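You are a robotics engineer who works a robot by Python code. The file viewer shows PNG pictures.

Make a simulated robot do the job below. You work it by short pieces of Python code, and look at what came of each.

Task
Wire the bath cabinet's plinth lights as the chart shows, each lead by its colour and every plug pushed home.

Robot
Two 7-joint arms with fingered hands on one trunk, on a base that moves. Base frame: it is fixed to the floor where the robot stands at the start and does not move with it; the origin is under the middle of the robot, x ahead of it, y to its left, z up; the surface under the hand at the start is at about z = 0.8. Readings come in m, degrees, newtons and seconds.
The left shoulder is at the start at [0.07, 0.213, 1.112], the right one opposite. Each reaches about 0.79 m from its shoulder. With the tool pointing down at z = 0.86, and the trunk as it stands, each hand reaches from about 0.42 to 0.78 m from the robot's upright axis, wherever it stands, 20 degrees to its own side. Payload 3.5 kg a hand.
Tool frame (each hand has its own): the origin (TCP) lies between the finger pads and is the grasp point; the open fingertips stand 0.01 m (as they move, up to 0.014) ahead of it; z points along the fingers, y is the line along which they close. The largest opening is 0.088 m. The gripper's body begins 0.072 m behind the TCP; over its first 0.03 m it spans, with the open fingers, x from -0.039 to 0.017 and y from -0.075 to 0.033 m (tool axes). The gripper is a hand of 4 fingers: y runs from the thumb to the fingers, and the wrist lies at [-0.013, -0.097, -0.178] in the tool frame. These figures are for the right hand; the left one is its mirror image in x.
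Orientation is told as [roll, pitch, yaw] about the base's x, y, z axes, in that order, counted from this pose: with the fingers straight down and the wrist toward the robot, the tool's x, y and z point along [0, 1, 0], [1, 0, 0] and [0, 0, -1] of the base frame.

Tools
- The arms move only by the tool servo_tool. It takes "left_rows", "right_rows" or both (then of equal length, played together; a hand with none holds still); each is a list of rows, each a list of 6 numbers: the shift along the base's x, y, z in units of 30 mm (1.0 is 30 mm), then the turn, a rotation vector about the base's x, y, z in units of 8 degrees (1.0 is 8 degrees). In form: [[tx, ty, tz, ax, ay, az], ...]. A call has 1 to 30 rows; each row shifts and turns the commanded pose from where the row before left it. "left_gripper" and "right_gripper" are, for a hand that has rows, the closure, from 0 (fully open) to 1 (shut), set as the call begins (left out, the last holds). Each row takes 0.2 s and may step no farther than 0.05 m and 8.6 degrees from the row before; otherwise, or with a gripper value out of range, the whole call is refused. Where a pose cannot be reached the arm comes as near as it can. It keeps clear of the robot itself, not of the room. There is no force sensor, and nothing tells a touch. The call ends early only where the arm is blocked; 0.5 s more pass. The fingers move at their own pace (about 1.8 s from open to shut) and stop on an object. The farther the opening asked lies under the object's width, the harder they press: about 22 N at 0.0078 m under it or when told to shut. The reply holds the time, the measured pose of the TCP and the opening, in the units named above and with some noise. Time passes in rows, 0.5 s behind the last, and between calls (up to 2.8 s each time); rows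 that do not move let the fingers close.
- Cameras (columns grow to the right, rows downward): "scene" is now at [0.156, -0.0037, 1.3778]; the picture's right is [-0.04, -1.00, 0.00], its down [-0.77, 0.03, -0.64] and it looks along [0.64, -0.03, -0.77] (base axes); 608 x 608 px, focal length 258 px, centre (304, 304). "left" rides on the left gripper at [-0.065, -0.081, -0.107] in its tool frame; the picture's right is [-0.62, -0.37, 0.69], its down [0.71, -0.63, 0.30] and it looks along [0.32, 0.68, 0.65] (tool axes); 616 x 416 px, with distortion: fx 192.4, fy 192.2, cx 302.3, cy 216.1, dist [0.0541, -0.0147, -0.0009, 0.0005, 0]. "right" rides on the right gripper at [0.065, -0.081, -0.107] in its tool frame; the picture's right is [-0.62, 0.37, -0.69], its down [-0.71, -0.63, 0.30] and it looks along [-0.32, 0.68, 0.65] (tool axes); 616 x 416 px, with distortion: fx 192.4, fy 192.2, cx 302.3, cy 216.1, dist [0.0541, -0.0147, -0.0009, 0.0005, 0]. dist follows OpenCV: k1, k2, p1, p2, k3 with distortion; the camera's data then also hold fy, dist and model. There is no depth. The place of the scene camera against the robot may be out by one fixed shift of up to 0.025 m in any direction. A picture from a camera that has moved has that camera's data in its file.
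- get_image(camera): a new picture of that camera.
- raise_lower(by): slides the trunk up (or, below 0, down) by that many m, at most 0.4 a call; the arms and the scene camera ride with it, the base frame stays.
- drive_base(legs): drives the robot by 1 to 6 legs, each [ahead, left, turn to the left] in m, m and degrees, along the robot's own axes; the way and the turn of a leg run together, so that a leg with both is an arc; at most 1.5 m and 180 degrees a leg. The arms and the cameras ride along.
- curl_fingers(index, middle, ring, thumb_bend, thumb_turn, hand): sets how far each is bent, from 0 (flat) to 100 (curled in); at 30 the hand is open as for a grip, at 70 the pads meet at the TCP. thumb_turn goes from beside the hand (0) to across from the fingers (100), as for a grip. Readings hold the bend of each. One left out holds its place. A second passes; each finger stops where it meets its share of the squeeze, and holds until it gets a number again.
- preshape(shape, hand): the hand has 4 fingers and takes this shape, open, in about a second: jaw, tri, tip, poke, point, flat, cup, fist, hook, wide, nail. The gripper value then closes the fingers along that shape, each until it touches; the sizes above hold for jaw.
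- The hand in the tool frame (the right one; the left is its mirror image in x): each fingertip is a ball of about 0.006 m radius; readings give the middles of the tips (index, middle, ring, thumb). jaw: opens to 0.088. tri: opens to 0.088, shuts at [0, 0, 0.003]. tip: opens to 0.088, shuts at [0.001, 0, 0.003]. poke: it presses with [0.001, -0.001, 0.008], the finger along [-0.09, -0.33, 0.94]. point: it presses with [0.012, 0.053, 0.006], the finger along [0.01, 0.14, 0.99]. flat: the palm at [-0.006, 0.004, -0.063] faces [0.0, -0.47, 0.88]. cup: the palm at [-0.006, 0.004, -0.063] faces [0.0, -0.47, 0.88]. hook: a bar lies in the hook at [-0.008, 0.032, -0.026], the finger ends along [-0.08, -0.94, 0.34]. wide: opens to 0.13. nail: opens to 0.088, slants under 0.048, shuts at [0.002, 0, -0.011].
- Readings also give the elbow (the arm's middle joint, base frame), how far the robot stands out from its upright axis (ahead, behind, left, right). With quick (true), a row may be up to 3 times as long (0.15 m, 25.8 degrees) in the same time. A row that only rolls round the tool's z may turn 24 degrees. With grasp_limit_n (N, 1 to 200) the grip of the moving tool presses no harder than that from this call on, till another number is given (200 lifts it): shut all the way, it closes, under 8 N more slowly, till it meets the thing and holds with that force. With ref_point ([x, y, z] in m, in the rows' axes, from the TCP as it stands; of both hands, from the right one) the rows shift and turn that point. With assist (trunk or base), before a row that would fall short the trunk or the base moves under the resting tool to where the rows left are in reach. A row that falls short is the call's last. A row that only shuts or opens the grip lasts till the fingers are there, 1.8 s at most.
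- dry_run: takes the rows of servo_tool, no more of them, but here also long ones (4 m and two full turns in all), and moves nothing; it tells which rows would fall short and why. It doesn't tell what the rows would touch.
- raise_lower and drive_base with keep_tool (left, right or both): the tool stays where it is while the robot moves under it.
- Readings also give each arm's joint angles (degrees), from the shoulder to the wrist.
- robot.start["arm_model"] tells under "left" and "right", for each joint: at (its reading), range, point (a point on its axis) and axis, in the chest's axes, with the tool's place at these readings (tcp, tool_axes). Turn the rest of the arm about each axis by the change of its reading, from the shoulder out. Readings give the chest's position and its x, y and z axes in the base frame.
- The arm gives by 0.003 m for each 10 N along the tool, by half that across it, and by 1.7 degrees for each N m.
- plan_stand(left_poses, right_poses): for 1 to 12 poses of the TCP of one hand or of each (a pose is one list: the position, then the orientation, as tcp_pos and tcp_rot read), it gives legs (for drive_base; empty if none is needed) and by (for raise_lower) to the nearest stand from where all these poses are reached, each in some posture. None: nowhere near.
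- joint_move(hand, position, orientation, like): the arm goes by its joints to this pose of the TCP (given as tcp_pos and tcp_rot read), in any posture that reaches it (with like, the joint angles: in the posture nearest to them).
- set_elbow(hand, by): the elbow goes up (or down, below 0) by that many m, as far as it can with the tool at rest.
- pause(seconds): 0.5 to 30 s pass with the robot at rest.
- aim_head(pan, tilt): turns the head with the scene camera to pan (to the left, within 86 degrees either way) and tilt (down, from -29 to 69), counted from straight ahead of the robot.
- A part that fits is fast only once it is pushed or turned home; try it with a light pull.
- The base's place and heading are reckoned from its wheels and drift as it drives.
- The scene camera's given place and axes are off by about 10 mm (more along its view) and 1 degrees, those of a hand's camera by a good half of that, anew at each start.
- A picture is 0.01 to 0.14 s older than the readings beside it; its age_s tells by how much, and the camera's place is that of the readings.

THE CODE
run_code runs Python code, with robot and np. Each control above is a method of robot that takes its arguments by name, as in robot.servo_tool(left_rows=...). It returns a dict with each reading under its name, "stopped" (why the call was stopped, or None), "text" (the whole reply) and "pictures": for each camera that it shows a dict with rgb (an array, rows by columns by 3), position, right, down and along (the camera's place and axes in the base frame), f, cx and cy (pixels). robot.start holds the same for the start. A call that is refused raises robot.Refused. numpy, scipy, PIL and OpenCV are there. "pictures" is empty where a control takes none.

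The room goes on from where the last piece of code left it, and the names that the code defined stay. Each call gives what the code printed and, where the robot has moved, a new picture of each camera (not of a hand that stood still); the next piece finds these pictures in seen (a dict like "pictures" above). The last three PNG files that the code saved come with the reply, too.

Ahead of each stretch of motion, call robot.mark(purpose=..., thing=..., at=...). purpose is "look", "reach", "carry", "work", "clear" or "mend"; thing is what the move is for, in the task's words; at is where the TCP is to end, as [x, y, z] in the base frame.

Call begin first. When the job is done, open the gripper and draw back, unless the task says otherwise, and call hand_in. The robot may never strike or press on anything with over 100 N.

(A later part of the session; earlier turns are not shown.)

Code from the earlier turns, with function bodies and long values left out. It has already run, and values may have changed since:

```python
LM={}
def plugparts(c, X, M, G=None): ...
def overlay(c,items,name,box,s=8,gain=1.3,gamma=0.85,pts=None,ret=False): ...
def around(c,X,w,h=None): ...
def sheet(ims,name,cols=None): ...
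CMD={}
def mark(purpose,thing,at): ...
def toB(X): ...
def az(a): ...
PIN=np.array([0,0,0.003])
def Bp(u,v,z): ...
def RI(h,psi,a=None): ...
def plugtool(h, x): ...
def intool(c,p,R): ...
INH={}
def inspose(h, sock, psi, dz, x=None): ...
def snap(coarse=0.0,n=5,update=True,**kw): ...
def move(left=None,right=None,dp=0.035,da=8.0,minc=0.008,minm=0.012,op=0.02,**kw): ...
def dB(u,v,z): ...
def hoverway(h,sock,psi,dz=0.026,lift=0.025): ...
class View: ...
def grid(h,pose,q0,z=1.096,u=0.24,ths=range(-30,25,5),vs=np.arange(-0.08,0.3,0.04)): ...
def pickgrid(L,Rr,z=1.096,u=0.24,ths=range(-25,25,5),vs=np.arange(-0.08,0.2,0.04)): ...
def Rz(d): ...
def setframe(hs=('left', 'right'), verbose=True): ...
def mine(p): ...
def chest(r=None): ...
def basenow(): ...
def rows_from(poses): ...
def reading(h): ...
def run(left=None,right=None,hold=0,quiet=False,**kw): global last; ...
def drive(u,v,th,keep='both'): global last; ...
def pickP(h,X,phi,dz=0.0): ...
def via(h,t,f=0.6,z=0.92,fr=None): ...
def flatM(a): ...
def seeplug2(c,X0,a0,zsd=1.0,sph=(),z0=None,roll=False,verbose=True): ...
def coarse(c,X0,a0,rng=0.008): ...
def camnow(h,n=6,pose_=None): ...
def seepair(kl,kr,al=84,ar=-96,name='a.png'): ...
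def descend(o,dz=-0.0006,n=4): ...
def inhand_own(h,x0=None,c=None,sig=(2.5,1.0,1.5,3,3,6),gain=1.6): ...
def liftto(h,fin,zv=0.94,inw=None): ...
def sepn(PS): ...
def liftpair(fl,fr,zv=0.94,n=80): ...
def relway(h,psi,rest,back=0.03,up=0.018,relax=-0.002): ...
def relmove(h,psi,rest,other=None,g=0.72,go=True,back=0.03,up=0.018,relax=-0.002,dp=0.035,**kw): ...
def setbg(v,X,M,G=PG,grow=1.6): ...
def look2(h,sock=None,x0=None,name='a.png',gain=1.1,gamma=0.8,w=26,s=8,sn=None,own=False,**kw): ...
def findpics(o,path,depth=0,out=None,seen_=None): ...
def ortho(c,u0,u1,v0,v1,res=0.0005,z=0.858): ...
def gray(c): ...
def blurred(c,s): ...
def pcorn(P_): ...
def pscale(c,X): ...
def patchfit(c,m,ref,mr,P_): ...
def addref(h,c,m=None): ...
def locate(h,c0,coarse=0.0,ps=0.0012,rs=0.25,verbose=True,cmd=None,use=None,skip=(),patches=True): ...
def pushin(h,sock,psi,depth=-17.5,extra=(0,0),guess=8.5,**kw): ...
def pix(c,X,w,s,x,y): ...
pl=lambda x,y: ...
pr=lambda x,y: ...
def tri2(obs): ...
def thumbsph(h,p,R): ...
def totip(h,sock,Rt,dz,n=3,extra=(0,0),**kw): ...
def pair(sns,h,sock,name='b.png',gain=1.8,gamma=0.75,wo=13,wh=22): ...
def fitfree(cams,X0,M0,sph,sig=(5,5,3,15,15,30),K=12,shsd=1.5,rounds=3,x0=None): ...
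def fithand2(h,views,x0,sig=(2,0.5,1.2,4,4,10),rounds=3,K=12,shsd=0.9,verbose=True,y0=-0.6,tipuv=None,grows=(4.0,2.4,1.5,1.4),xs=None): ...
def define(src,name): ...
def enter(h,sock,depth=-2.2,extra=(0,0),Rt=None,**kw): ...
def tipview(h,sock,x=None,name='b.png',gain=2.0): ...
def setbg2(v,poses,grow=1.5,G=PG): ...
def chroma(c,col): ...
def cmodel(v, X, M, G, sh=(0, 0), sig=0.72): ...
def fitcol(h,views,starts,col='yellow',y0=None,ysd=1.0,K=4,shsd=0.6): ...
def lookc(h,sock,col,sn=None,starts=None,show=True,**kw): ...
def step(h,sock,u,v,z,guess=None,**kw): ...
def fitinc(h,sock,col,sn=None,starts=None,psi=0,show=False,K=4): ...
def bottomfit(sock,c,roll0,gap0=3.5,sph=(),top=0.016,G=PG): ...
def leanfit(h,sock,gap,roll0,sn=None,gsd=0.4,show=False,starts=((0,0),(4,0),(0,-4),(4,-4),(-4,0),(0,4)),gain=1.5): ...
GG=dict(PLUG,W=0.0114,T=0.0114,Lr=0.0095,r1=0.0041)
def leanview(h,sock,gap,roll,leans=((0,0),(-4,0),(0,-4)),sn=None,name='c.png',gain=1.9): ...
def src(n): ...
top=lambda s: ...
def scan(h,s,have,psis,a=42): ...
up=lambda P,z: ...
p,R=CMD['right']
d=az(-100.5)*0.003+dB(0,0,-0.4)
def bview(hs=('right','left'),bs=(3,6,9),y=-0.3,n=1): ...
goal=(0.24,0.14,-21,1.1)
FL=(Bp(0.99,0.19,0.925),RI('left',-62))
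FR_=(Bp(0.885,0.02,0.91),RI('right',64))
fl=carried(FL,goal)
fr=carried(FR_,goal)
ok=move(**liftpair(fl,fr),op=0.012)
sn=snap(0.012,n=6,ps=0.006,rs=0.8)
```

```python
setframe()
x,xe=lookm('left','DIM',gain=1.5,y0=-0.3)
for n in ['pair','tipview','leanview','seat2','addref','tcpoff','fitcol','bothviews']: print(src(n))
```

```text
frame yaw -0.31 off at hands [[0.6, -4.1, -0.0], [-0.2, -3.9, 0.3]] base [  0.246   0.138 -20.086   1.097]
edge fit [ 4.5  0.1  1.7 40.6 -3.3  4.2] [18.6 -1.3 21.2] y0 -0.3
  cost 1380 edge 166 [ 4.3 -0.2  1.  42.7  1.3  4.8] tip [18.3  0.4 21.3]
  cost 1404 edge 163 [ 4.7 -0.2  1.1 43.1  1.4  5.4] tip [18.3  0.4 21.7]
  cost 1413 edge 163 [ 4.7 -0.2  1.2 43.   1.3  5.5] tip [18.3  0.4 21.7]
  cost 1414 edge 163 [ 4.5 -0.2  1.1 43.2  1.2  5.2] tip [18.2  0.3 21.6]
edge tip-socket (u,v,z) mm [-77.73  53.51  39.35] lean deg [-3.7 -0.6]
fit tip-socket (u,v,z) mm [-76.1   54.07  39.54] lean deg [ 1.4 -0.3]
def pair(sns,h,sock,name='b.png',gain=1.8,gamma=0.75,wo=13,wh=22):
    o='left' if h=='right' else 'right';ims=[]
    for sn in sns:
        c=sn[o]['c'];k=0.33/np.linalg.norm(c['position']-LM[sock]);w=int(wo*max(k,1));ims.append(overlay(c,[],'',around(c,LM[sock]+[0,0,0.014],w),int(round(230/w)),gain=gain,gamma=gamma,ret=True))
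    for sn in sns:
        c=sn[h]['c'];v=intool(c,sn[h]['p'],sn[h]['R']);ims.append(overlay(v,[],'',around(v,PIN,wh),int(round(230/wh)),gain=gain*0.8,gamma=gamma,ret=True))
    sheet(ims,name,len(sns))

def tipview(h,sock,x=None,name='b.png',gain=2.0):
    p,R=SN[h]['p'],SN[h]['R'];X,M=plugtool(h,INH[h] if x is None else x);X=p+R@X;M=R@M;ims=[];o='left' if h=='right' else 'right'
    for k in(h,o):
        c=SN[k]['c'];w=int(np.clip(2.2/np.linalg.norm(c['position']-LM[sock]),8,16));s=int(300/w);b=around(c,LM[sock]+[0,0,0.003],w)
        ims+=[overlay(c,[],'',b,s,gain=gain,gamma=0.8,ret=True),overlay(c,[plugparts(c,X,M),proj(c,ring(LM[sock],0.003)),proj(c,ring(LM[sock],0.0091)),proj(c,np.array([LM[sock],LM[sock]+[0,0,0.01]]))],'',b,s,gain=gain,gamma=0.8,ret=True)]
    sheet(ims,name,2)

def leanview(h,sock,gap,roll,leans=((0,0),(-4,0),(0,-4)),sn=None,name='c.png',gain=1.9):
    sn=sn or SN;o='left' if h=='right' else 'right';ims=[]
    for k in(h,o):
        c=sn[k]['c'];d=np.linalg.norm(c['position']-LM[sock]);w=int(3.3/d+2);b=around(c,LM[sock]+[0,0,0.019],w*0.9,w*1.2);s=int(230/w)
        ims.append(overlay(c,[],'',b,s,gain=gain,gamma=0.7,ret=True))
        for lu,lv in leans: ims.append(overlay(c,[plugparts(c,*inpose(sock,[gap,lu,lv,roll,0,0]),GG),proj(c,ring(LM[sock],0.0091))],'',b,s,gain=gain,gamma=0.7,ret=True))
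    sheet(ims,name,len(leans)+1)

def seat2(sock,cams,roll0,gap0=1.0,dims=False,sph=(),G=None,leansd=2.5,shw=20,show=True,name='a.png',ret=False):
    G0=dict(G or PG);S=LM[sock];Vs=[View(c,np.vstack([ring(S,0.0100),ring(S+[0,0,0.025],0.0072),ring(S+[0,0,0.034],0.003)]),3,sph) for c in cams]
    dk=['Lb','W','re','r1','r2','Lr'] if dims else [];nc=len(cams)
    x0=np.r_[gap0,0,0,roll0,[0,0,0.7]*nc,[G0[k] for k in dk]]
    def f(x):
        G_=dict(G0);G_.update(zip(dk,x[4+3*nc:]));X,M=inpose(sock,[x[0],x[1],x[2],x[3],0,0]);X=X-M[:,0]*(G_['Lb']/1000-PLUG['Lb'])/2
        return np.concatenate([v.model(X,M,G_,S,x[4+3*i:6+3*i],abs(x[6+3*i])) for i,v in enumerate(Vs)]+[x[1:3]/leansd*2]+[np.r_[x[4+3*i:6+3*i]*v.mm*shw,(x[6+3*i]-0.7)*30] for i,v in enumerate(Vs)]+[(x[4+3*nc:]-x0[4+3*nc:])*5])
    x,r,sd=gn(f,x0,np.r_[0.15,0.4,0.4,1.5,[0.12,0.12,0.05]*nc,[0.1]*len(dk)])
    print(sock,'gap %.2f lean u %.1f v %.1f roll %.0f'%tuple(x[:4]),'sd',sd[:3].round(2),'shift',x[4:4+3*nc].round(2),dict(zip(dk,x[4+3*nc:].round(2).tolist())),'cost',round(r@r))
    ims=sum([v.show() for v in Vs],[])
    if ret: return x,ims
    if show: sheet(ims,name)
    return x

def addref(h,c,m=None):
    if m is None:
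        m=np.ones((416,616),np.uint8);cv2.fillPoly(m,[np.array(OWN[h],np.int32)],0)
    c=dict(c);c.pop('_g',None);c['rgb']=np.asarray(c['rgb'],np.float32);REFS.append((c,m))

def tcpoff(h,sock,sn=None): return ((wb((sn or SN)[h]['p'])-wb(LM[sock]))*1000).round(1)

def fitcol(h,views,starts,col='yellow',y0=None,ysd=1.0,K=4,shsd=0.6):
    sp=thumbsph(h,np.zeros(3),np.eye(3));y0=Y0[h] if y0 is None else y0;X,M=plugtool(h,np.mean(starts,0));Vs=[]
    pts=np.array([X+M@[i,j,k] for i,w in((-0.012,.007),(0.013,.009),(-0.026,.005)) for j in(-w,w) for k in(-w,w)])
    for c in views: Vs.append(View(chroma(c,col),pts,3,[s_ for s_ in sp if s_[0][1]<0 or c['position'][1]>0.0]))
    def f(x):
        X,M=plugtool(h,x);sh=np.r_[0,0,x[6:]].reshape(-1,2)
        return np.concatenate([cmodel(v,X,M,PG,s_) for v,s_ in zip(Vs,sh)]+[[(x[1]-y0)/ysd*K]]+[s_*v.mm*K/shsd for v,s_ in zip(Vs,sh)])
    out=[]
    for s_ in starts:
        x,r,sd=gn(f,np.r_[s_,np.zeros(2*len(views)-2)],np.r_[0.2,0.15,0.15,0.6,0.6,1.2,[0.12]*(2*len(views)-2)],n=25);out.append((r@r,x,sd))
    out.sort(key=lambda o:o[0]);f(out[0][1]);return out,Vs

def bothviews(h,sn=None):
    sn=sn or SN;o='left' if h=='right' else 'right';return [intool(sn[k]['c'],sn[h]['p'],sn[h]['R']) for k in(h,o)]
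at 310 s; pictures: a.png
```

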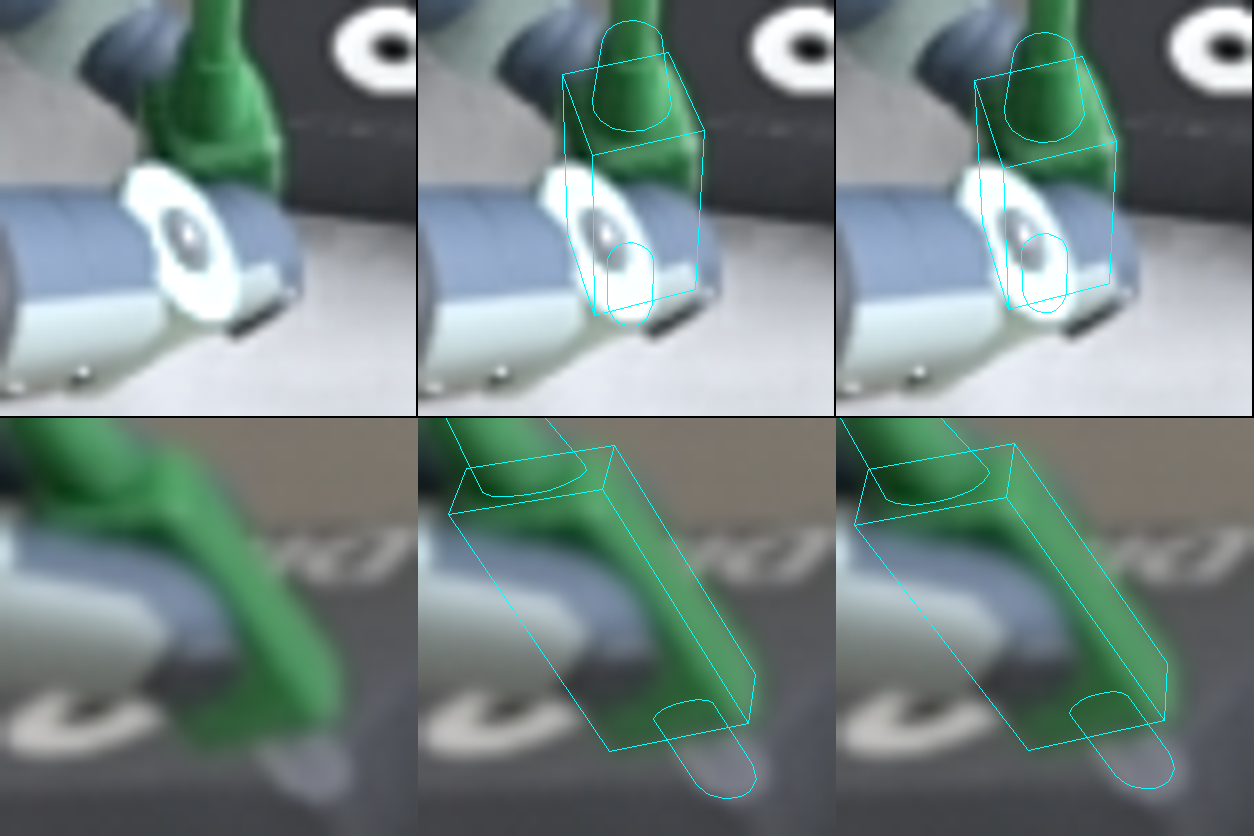

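```python
INH['left']=np.array([4.5,-0.1,1.2,42.4,0,4.8])
W=hoverway('left','DIM',-62,dz=0.018,lift=0.018)
obs=(Bp(0.89,0.03,0.897),RI('right',64))
mark('carry','green plug to hub DIM',W[-1][0])
if move(left=W,right=[obs],op=0.012,dp=0.025):
    s0=snap(0.004,n=8,ps=0.003)
    x,xe=lookm('left','DIM',gain=1.5,y0=-0.3)
    tipview('left','DIM',x)
```

```text
left rows 5 ikerr [0.    0.001] clear (0.037, 'mods', 7, 5) end (0.037, 'mods', 7) q [105, 26, 35, 55, 13, 5, 23] min [105, 26, 30, 55, 13, 5, 20] max [122, 42, 35, 88, 15, 19, 23]
right rows 5 ikerr [0. 0.] clear (0.049, 'mods', 2, 5) end (0.049, 'mods', 2) q [101, 4, 57, 70, 14, 11, 4] min [101, 4, 57, 70, 14, 10, 4] max [102, 6, 58, 71, 15, 11, 5]
left cables (0.024, 'Ci', 1, 5)
right cables (0.067, 'Ci', 0, 5)
mutual (0.144, 5)
every row is in reach
left cmd B [1.0686 0.1377 0.904 ] read-cmd [ 0.  -2.9  0.4] rot [ 0.  -0.1  0.2] tips [[-0.4, 8.2, 5.0], [2.0, -10.8, 3.0]] q [106, 26, 34, 57, 14, 7, 23]
right cmd B [0.89  0.03  0.897] read-cmd [ 0.3 -0.   0.2] rot [0.1 0.1 0.2] tips [[0.9, 9.1, 3.2], [0.2, -10.4, 2.2]] q [101, 4, 57, 70, 14, 11, 5]
t 312.3
left loc d [-0.6 -2.8  0.3] [ 0.01 -0.    0.23] sd [0.21 0.2  0.18] E D DIM h3 h3t h2t hubn-1 hubn+1 rms 0.09
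right loc d [-0.4  0.1 -0.2] [0.1  0.19 0.13] sd [0.17 0.12 0.23] DOORR E D Co DIMMER R DIM h3 et dt cot h3t cin+1 dn-1 dn+1 en-1 en+1 drivern+1 dimmern-1 rms 0.05
edge fit [ 3.7 -0.6  1.  40.7 -3.8  4.7] [18.4 -2.2 20.1] y0 -0.3
  cost 638 edge 179 [ 4.5 -0.1  1.1 42.2  0.6  7.5] tip [18.5  0.1 21.3]
  cost 639 edge 179 [ 4.5 -0.2  1.1 42.3  0.4  8.1] tip [18.5  0.  21.4]
  cost 640 edge 179 [ 4.5 -0.2  1.1 42.4  0.4  8. ] tip [18.5  0.  21.4]
  cost 641 edge 179 [ 4.5 -0.1  1.1 42.2  0.6  7.8] tip [18.5  0.1 21.3]
edge tip-socket (u,v,z) mm [-2.88 -3.01 19.18] lean deg [-4.1 -0.3]
fit tip-socket (u,v,z) mm [-0.43 -2.54 18.33] lean deg [0.4 0.4]
at 312 s; pictures: scene, right, left, a.png, b.png
```

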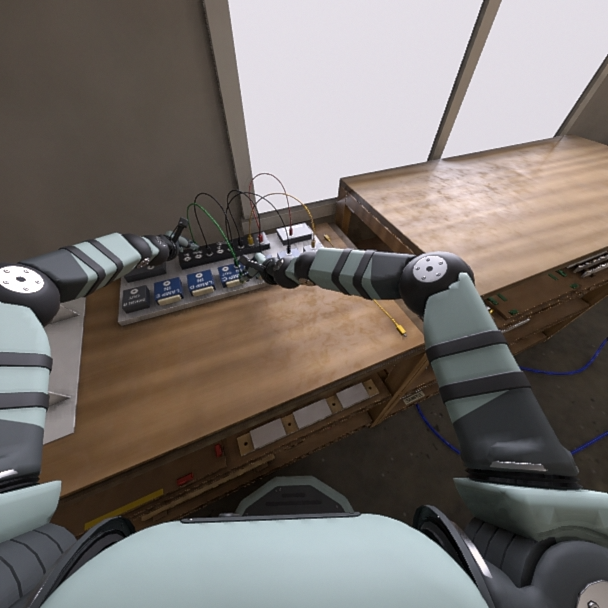

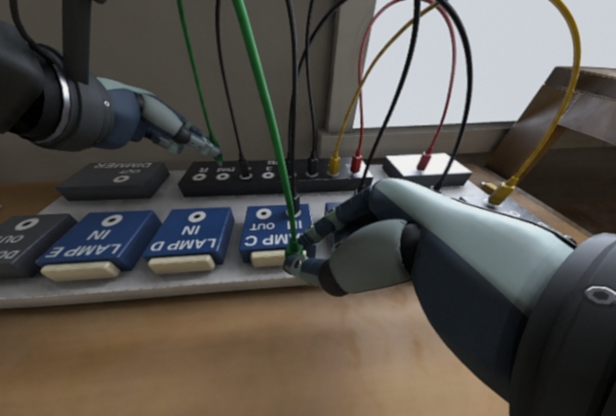

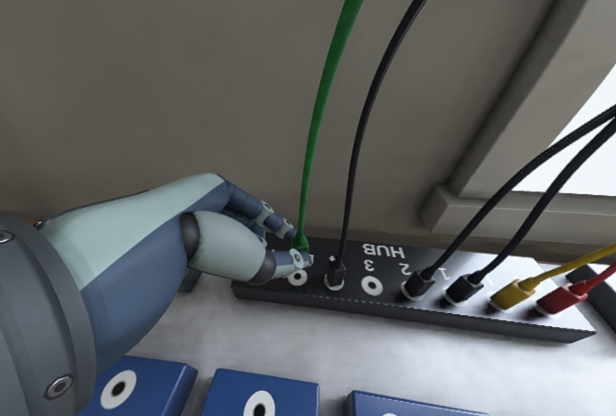

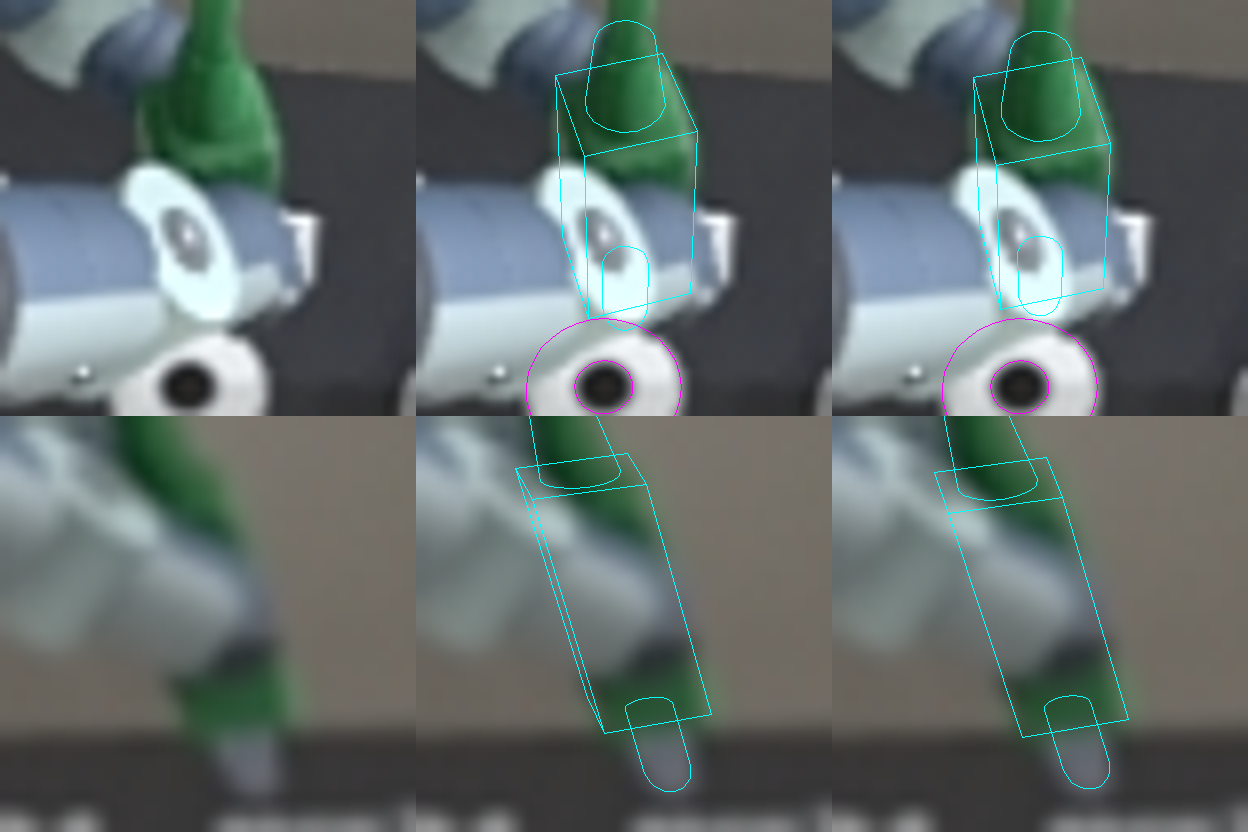

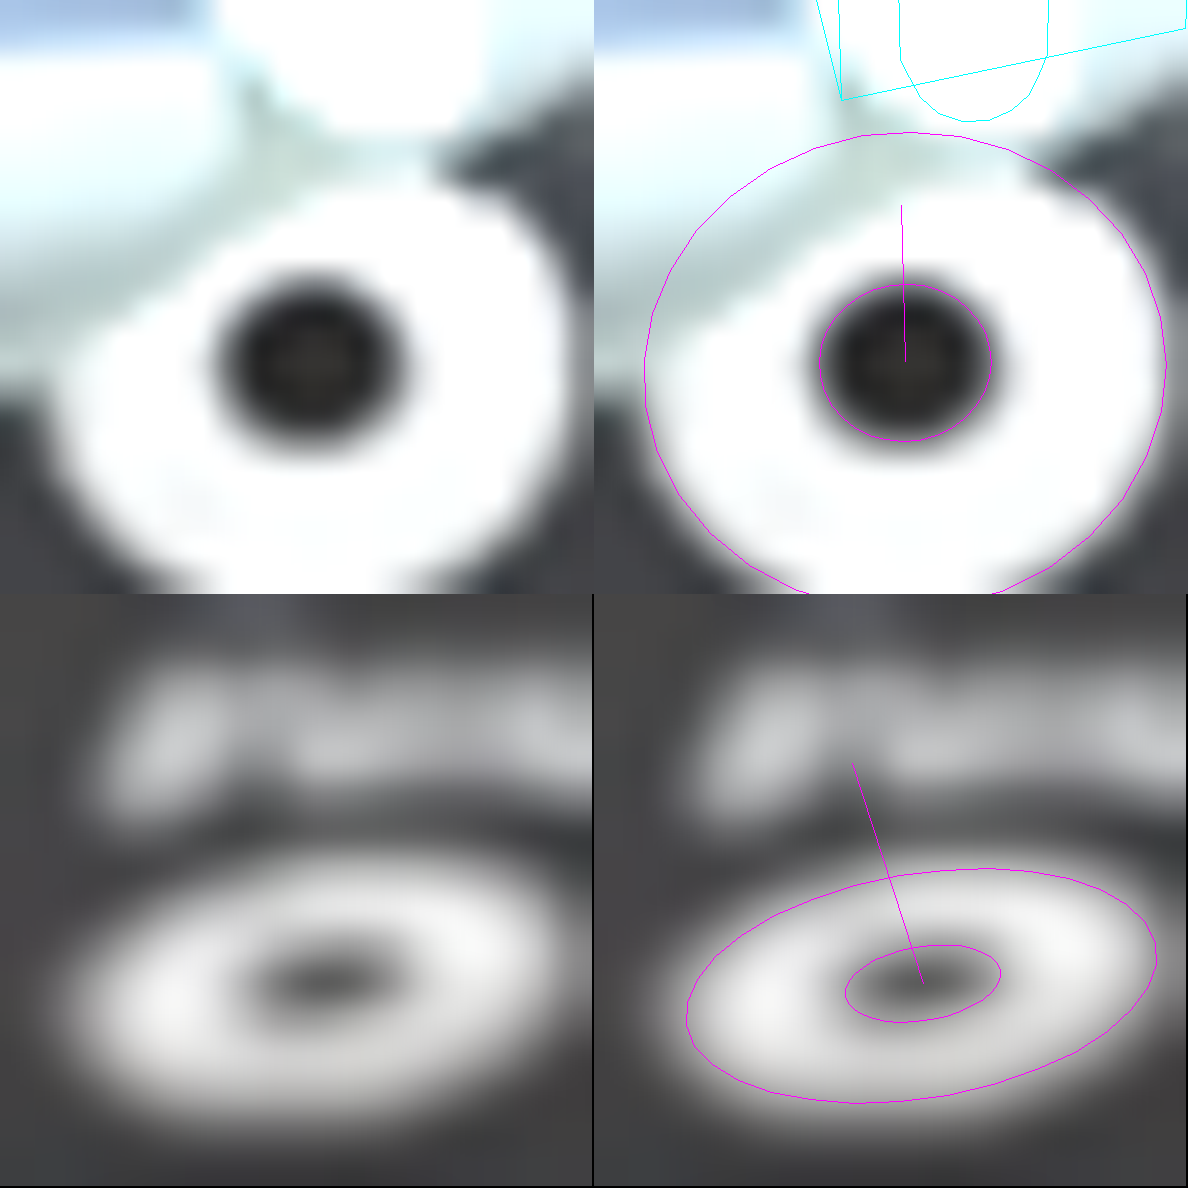

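```python
INH['left']=np.array([4.5,-0.15,1.1,42.2,0.1,6.5])
Rt=inspose('left','DIM',-62,0)[1]
totip('left','DIM',Rt,0.004,extra=(0,-1.1),only='left')
s1=snap(0.003,n=8,ps=0.003)
x,xe=lookm('left','DIM',gain=1.5,y0=-0.3)
tipview('left','DIM',x)
```

```text
left cmd B [1.0687 0.1365 0.89  ] read-cmd [ 0.1  0.9 -0.9] rot [ 0.2 -0.1 -0.3] tips [[-0.4, 8.2, 5.0], [2.0, -10.8, 3.0]] q [104, 26, 34, 56, 12, 7, 23]
right cmd B [0.8896 0.0301 0.8968] read-cmd [ 0.7 -0.1  0.5] rot [-0.  -0.1  0. ] tips [[0.9, 9.1, 3.2], [0.2, -10.4, 2.2]] q [101, 4, 57, 70, 14, 11, 5]
t 313.3
left loc d [-0.9  1.7 -0.6] [ 0.17  0.06 -0.29] sd [0.17 0.19 0.26] E D h3 hubn-1 hubn+1 rms 0.06
right loc d [-0.1  0.1  0.2] [-0.01 -0.01  0.01] sd [0.23 0.13 0.26] DOORR E D Co DIMMER R h3 et dt cot h3t cin+1 dn-1 dn+1 en-1 en+1 rms 0.05
edge fit [ 4.  -0.6  0.9 40.3 -4.3  9.9] [18.8 -2.5 20.1] y0 -0.3
  cost 953 edge 181 [ 4.4 -0.2  0.9 42.3  0.8  8.1] tip [18.5  0.2 21.1]
  cost 954 edge 181 [ 4.5 -0.2  0.9 42.4  0.7  8.1] tip [18.5  0.2 21.2]
  cost 967 edge 180 [ 4.5 -0.1  1.  42.7  0.9  8.2] tip [18.4  0.3 21.3]
  cost 976 edge 179 [ 4.6 -0.1  1.  42.8  1.   8.3] tip [18.4  0.4 21.5]
edge tip-socket (u,v,z) mm [-3.54  0.46  4.03] lean deg [-4.8 -0.2]
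fit tip-socket (u,v,z) mm [-0.76  0.9   3.52] lean deg [0.6 0.4]
at 313 s; pictures: scene, left, a.png, b.png
```

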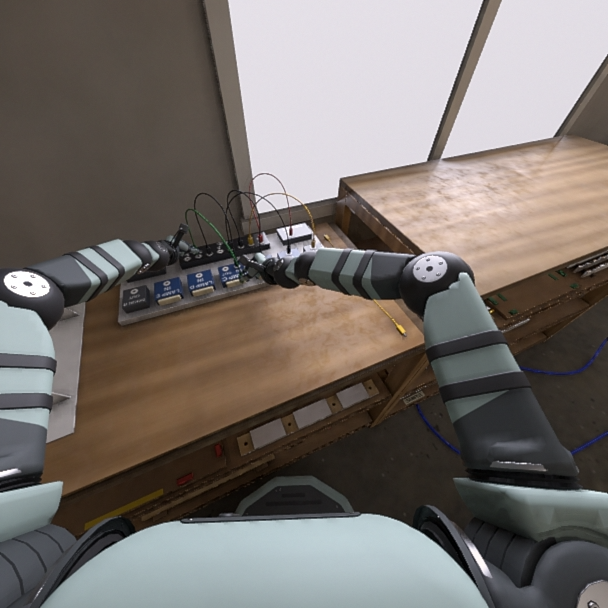

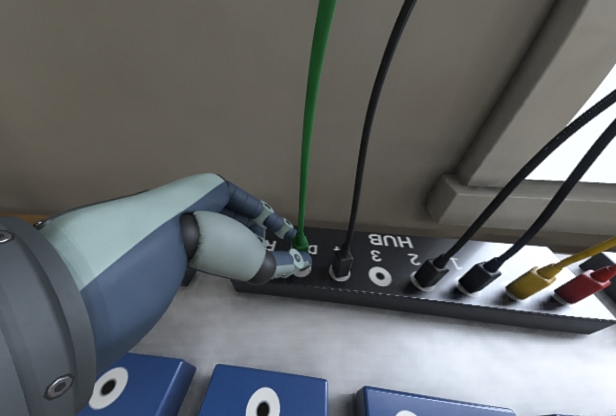

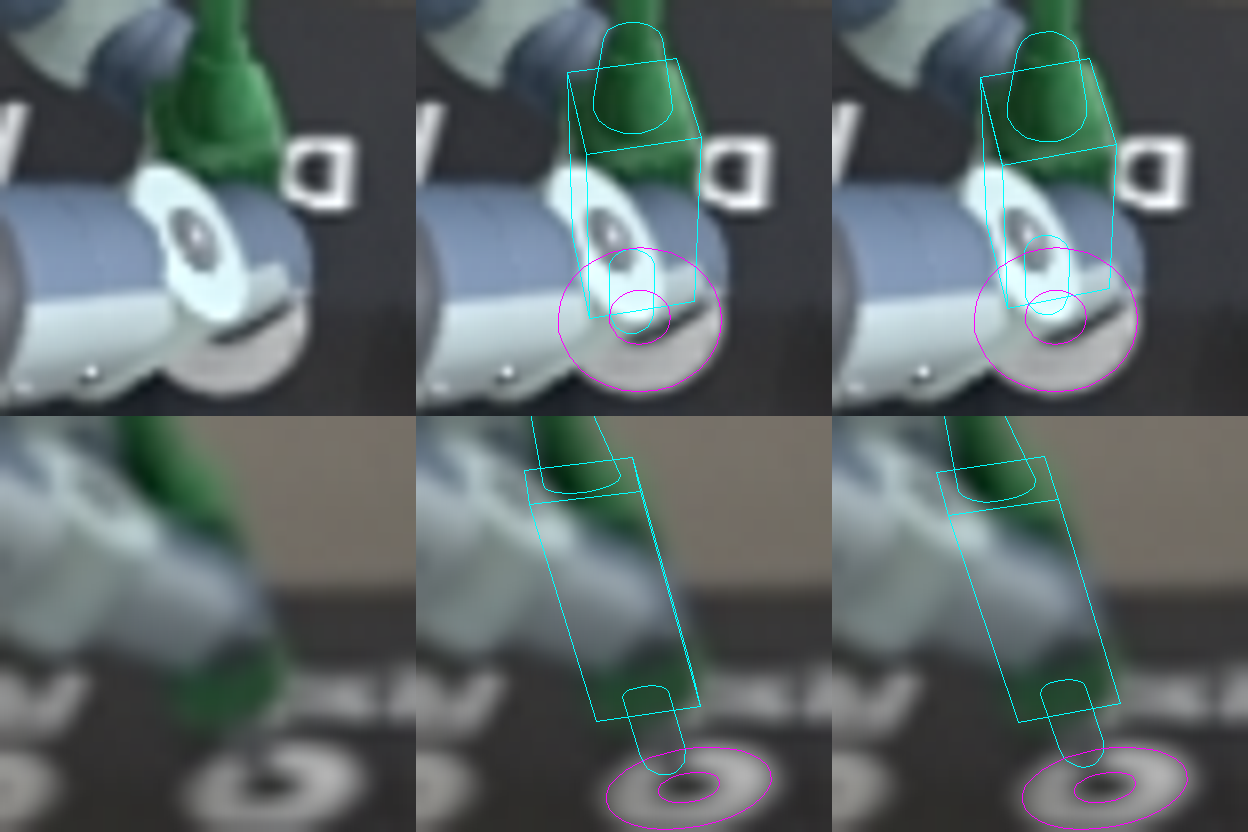

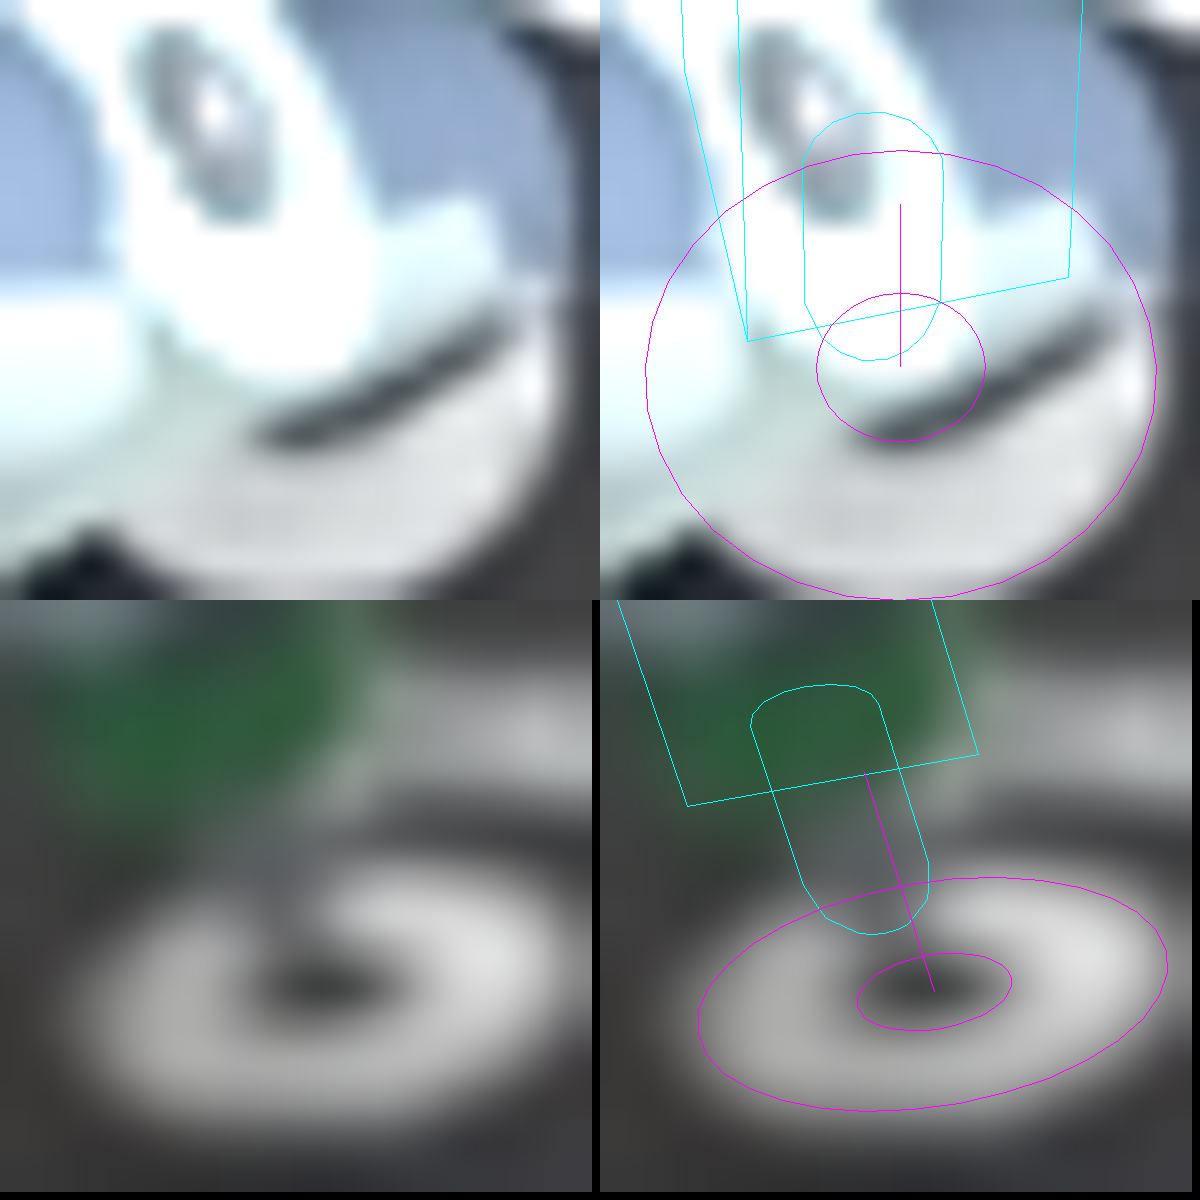

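```python
INH['left']=np.array([4.45,-0.2,0.95,42.3,0.2,8])
mark('work','green plug into hub DIM',LM['DIM']+[0,0,0.019])
s2=enter('left','DIM',-3.5,extra=(0.1,0.1),only='left')
pair([s1,s2],'left','DIM')
```

```text
t 314.4
from tip [-1.   0.8  3.5] cmd tcp [-1.2  3.  24.5] true [ 0.6  3.3 27.8] lag [1.8 0.3 3.3] tip if rigid [ 2.   0.4 -0.2] marks ['E', 'D', 'hubn-1', 'hubn+1'] [[-1.3, 9.1, 2.8], [-0.6, -11.4, 4.0]] t 314.4
at 314 s; pictures: scene, left, b.png
```

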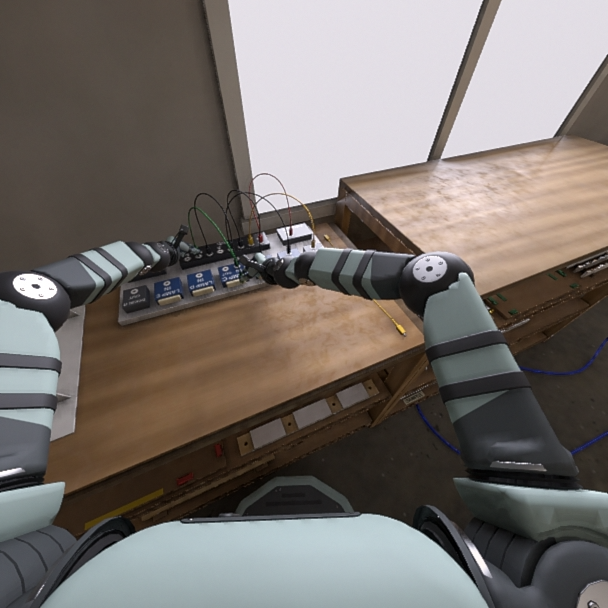

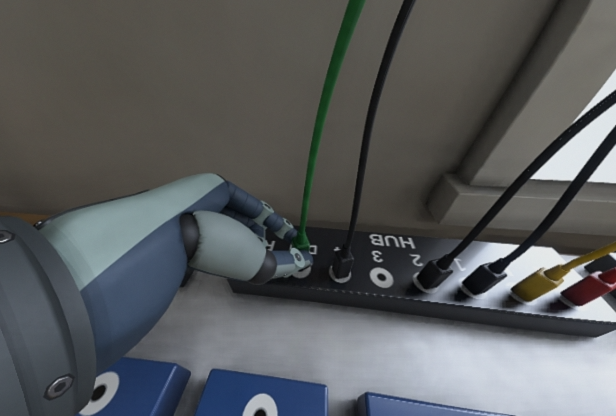

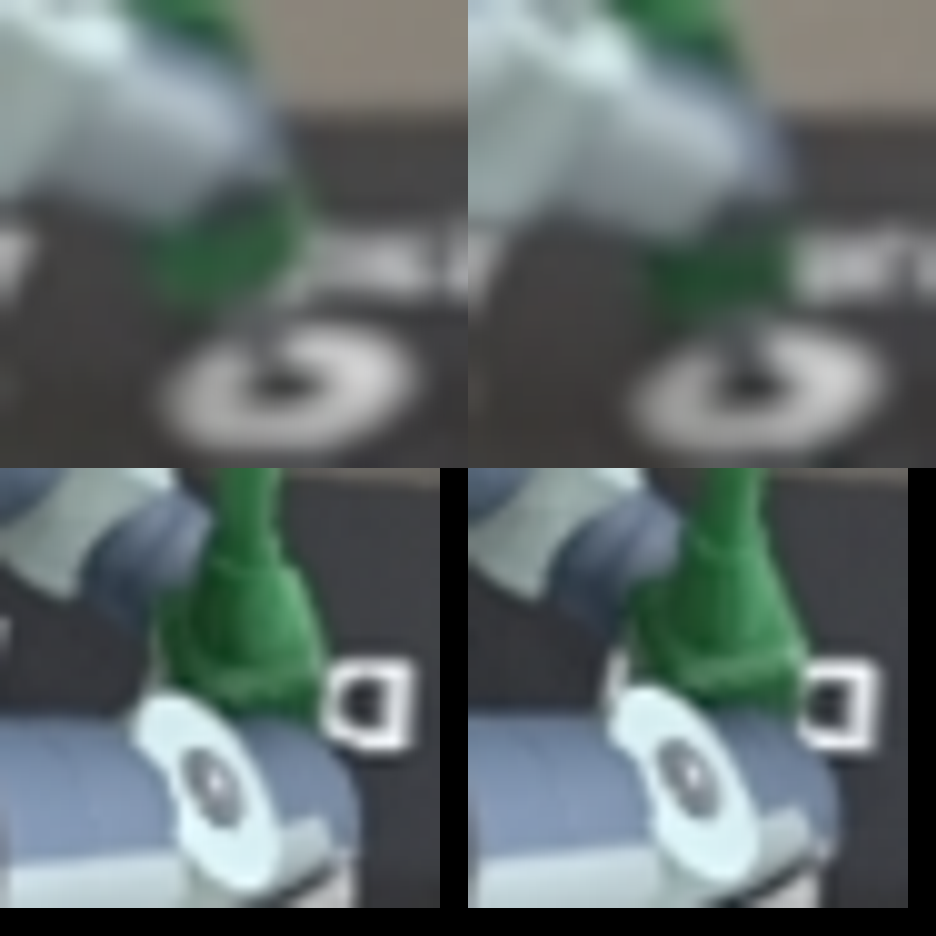

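```python
x,xe=lookm('left','DIM',gain=1.6,y0=-0.8,starts=[INH['left']+[-1,0,0,-4,4,0]])
tipview('left','DIM',x)
```

```text
edge fit [ 6.6 -0.5  0.9 40.1 -3.2  4.2] [20.9 -2.1 21.8] y0 -0.8
  cost 830 edge 183 [ 3.4 -0.5  1.4 40.3 -0.4  7.9] tip [18.1 -0.7 20.2]
  cost 846 edge 183 [ 3.4 -0.5  1.4 40.3 -0.4  8. ] tip [18.1 -0.6 20.1]
  cost 848 edge 183 [ 3.3 -0.5  1.4 40.2 -0.4  7.9] tip [18.1 -0.6 20.1]
  cost 848 edge 182 [ 3.4 -0.4  1.4 40.2 -0.3  8. ] tip [18.1 -0.6 20.1]
  cost 848 edge 183 [ 3.4 -0.4  1.3 40.1 -0.3  8. ] tip [18.2 -0.6 20.1]
edge tip-socket (u,v,z) mm [-0.3   0.44 -2.27] lean deg [-4.   0.3]
fit tip-socket (u,v,z) mm [1.27 0.49 0.87] lean deg [-1.5  1.5]
at 314 s; pictures: a.png, b.png
```

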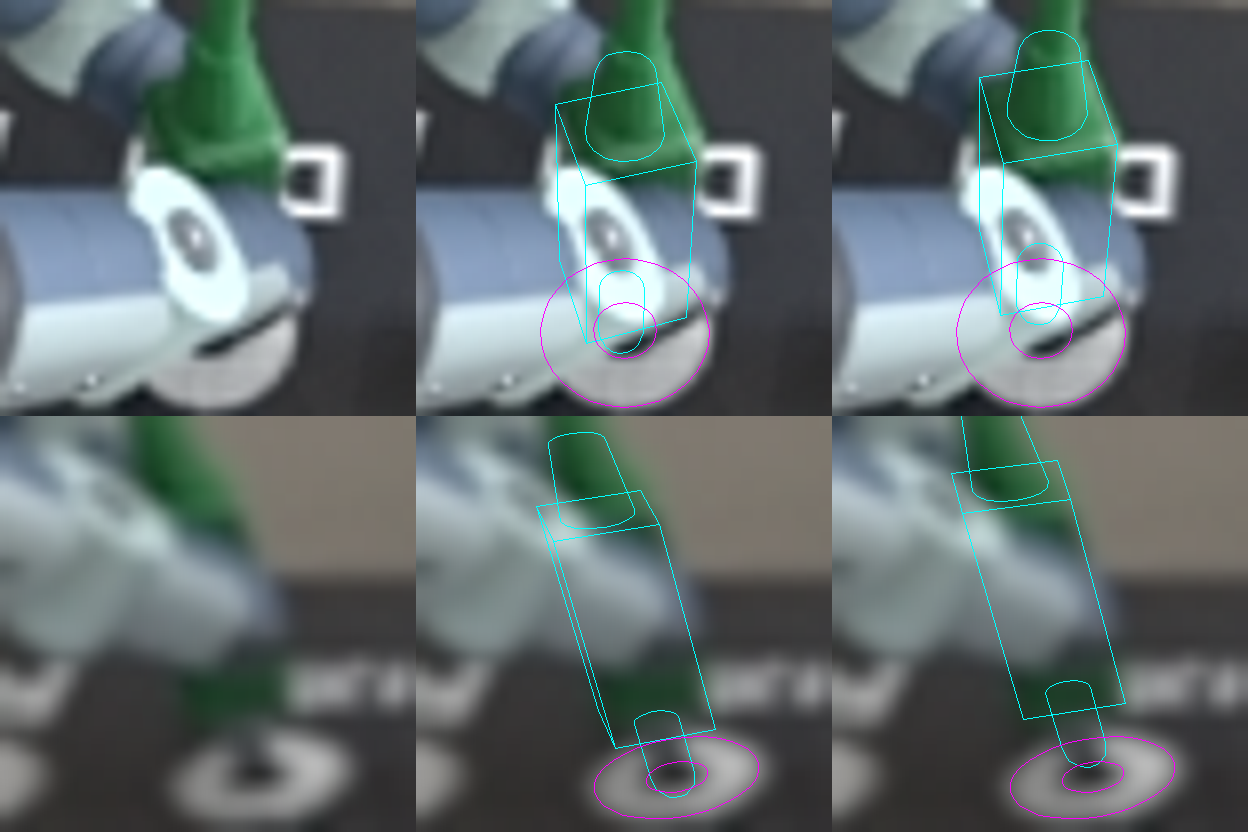

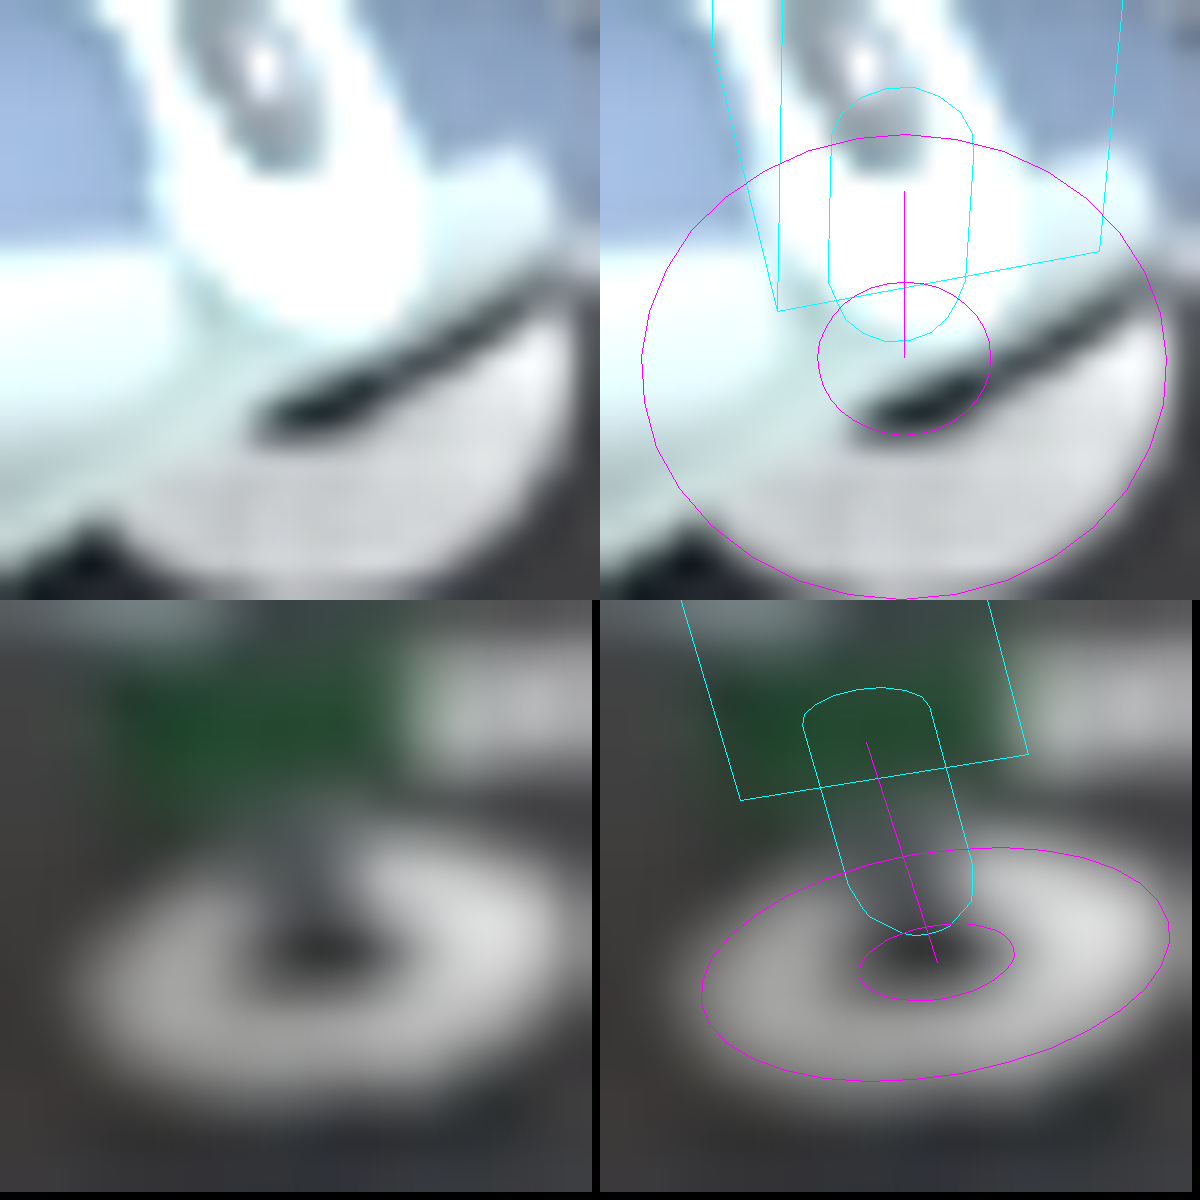

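```python
INH['left']=np.array([3.5,-0.4,1.3,40.5,0.3,8])
s3=hop('left','DIM',-2.0,-0.6,up=4.8,dz=-0.8)
pair([s2,s3],'left','DIM')
```

```text
t 315.7
cmd [-3.2  2.4 23.7] true [-1.3  3.  26.5] lag [1.9 0.6 2.8] [[-1.6, 9.7, 4.4], [-0.6, -11.4, 4.0]]
at 316 s; pictures: scene, b.png
```

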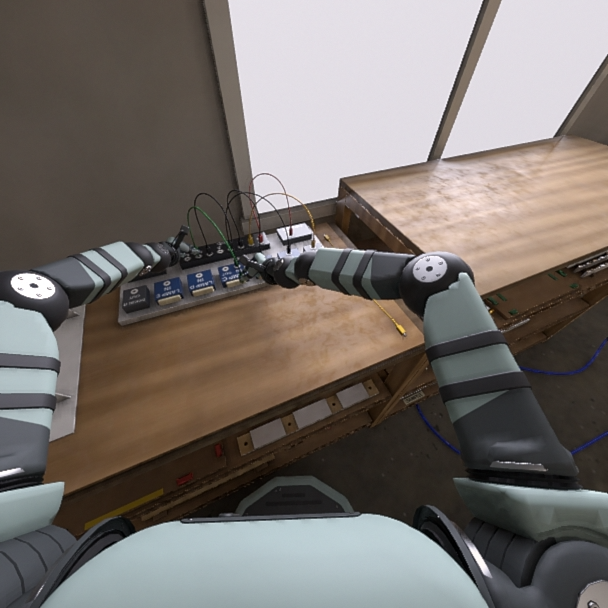

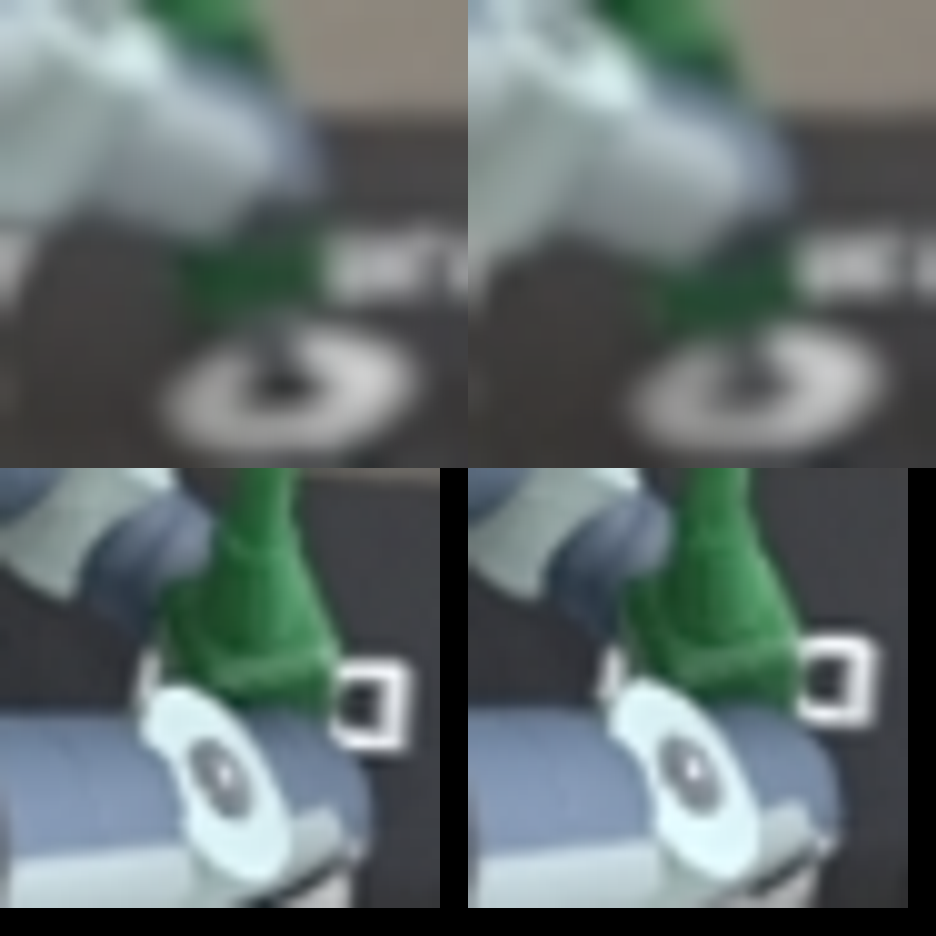

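```python
s4=step('left','DIM',-0.7,-0.3,-3.5,only='left',left_gripper=1,grasp_limit_n=16)
pair([s2,s3,s4],'left','DIM')
```

```text
t 316.7
cmd tcp [-3.9  2.1 20.2] true [-3.2  2.5 24.3] lag [0.7 0.4 4.1] 3 marks [[-1.1, 8.4, 2.9], [1.2, -9.7, 1.9]] t 316.7
at 317 s; pictures: scene, b.png
```

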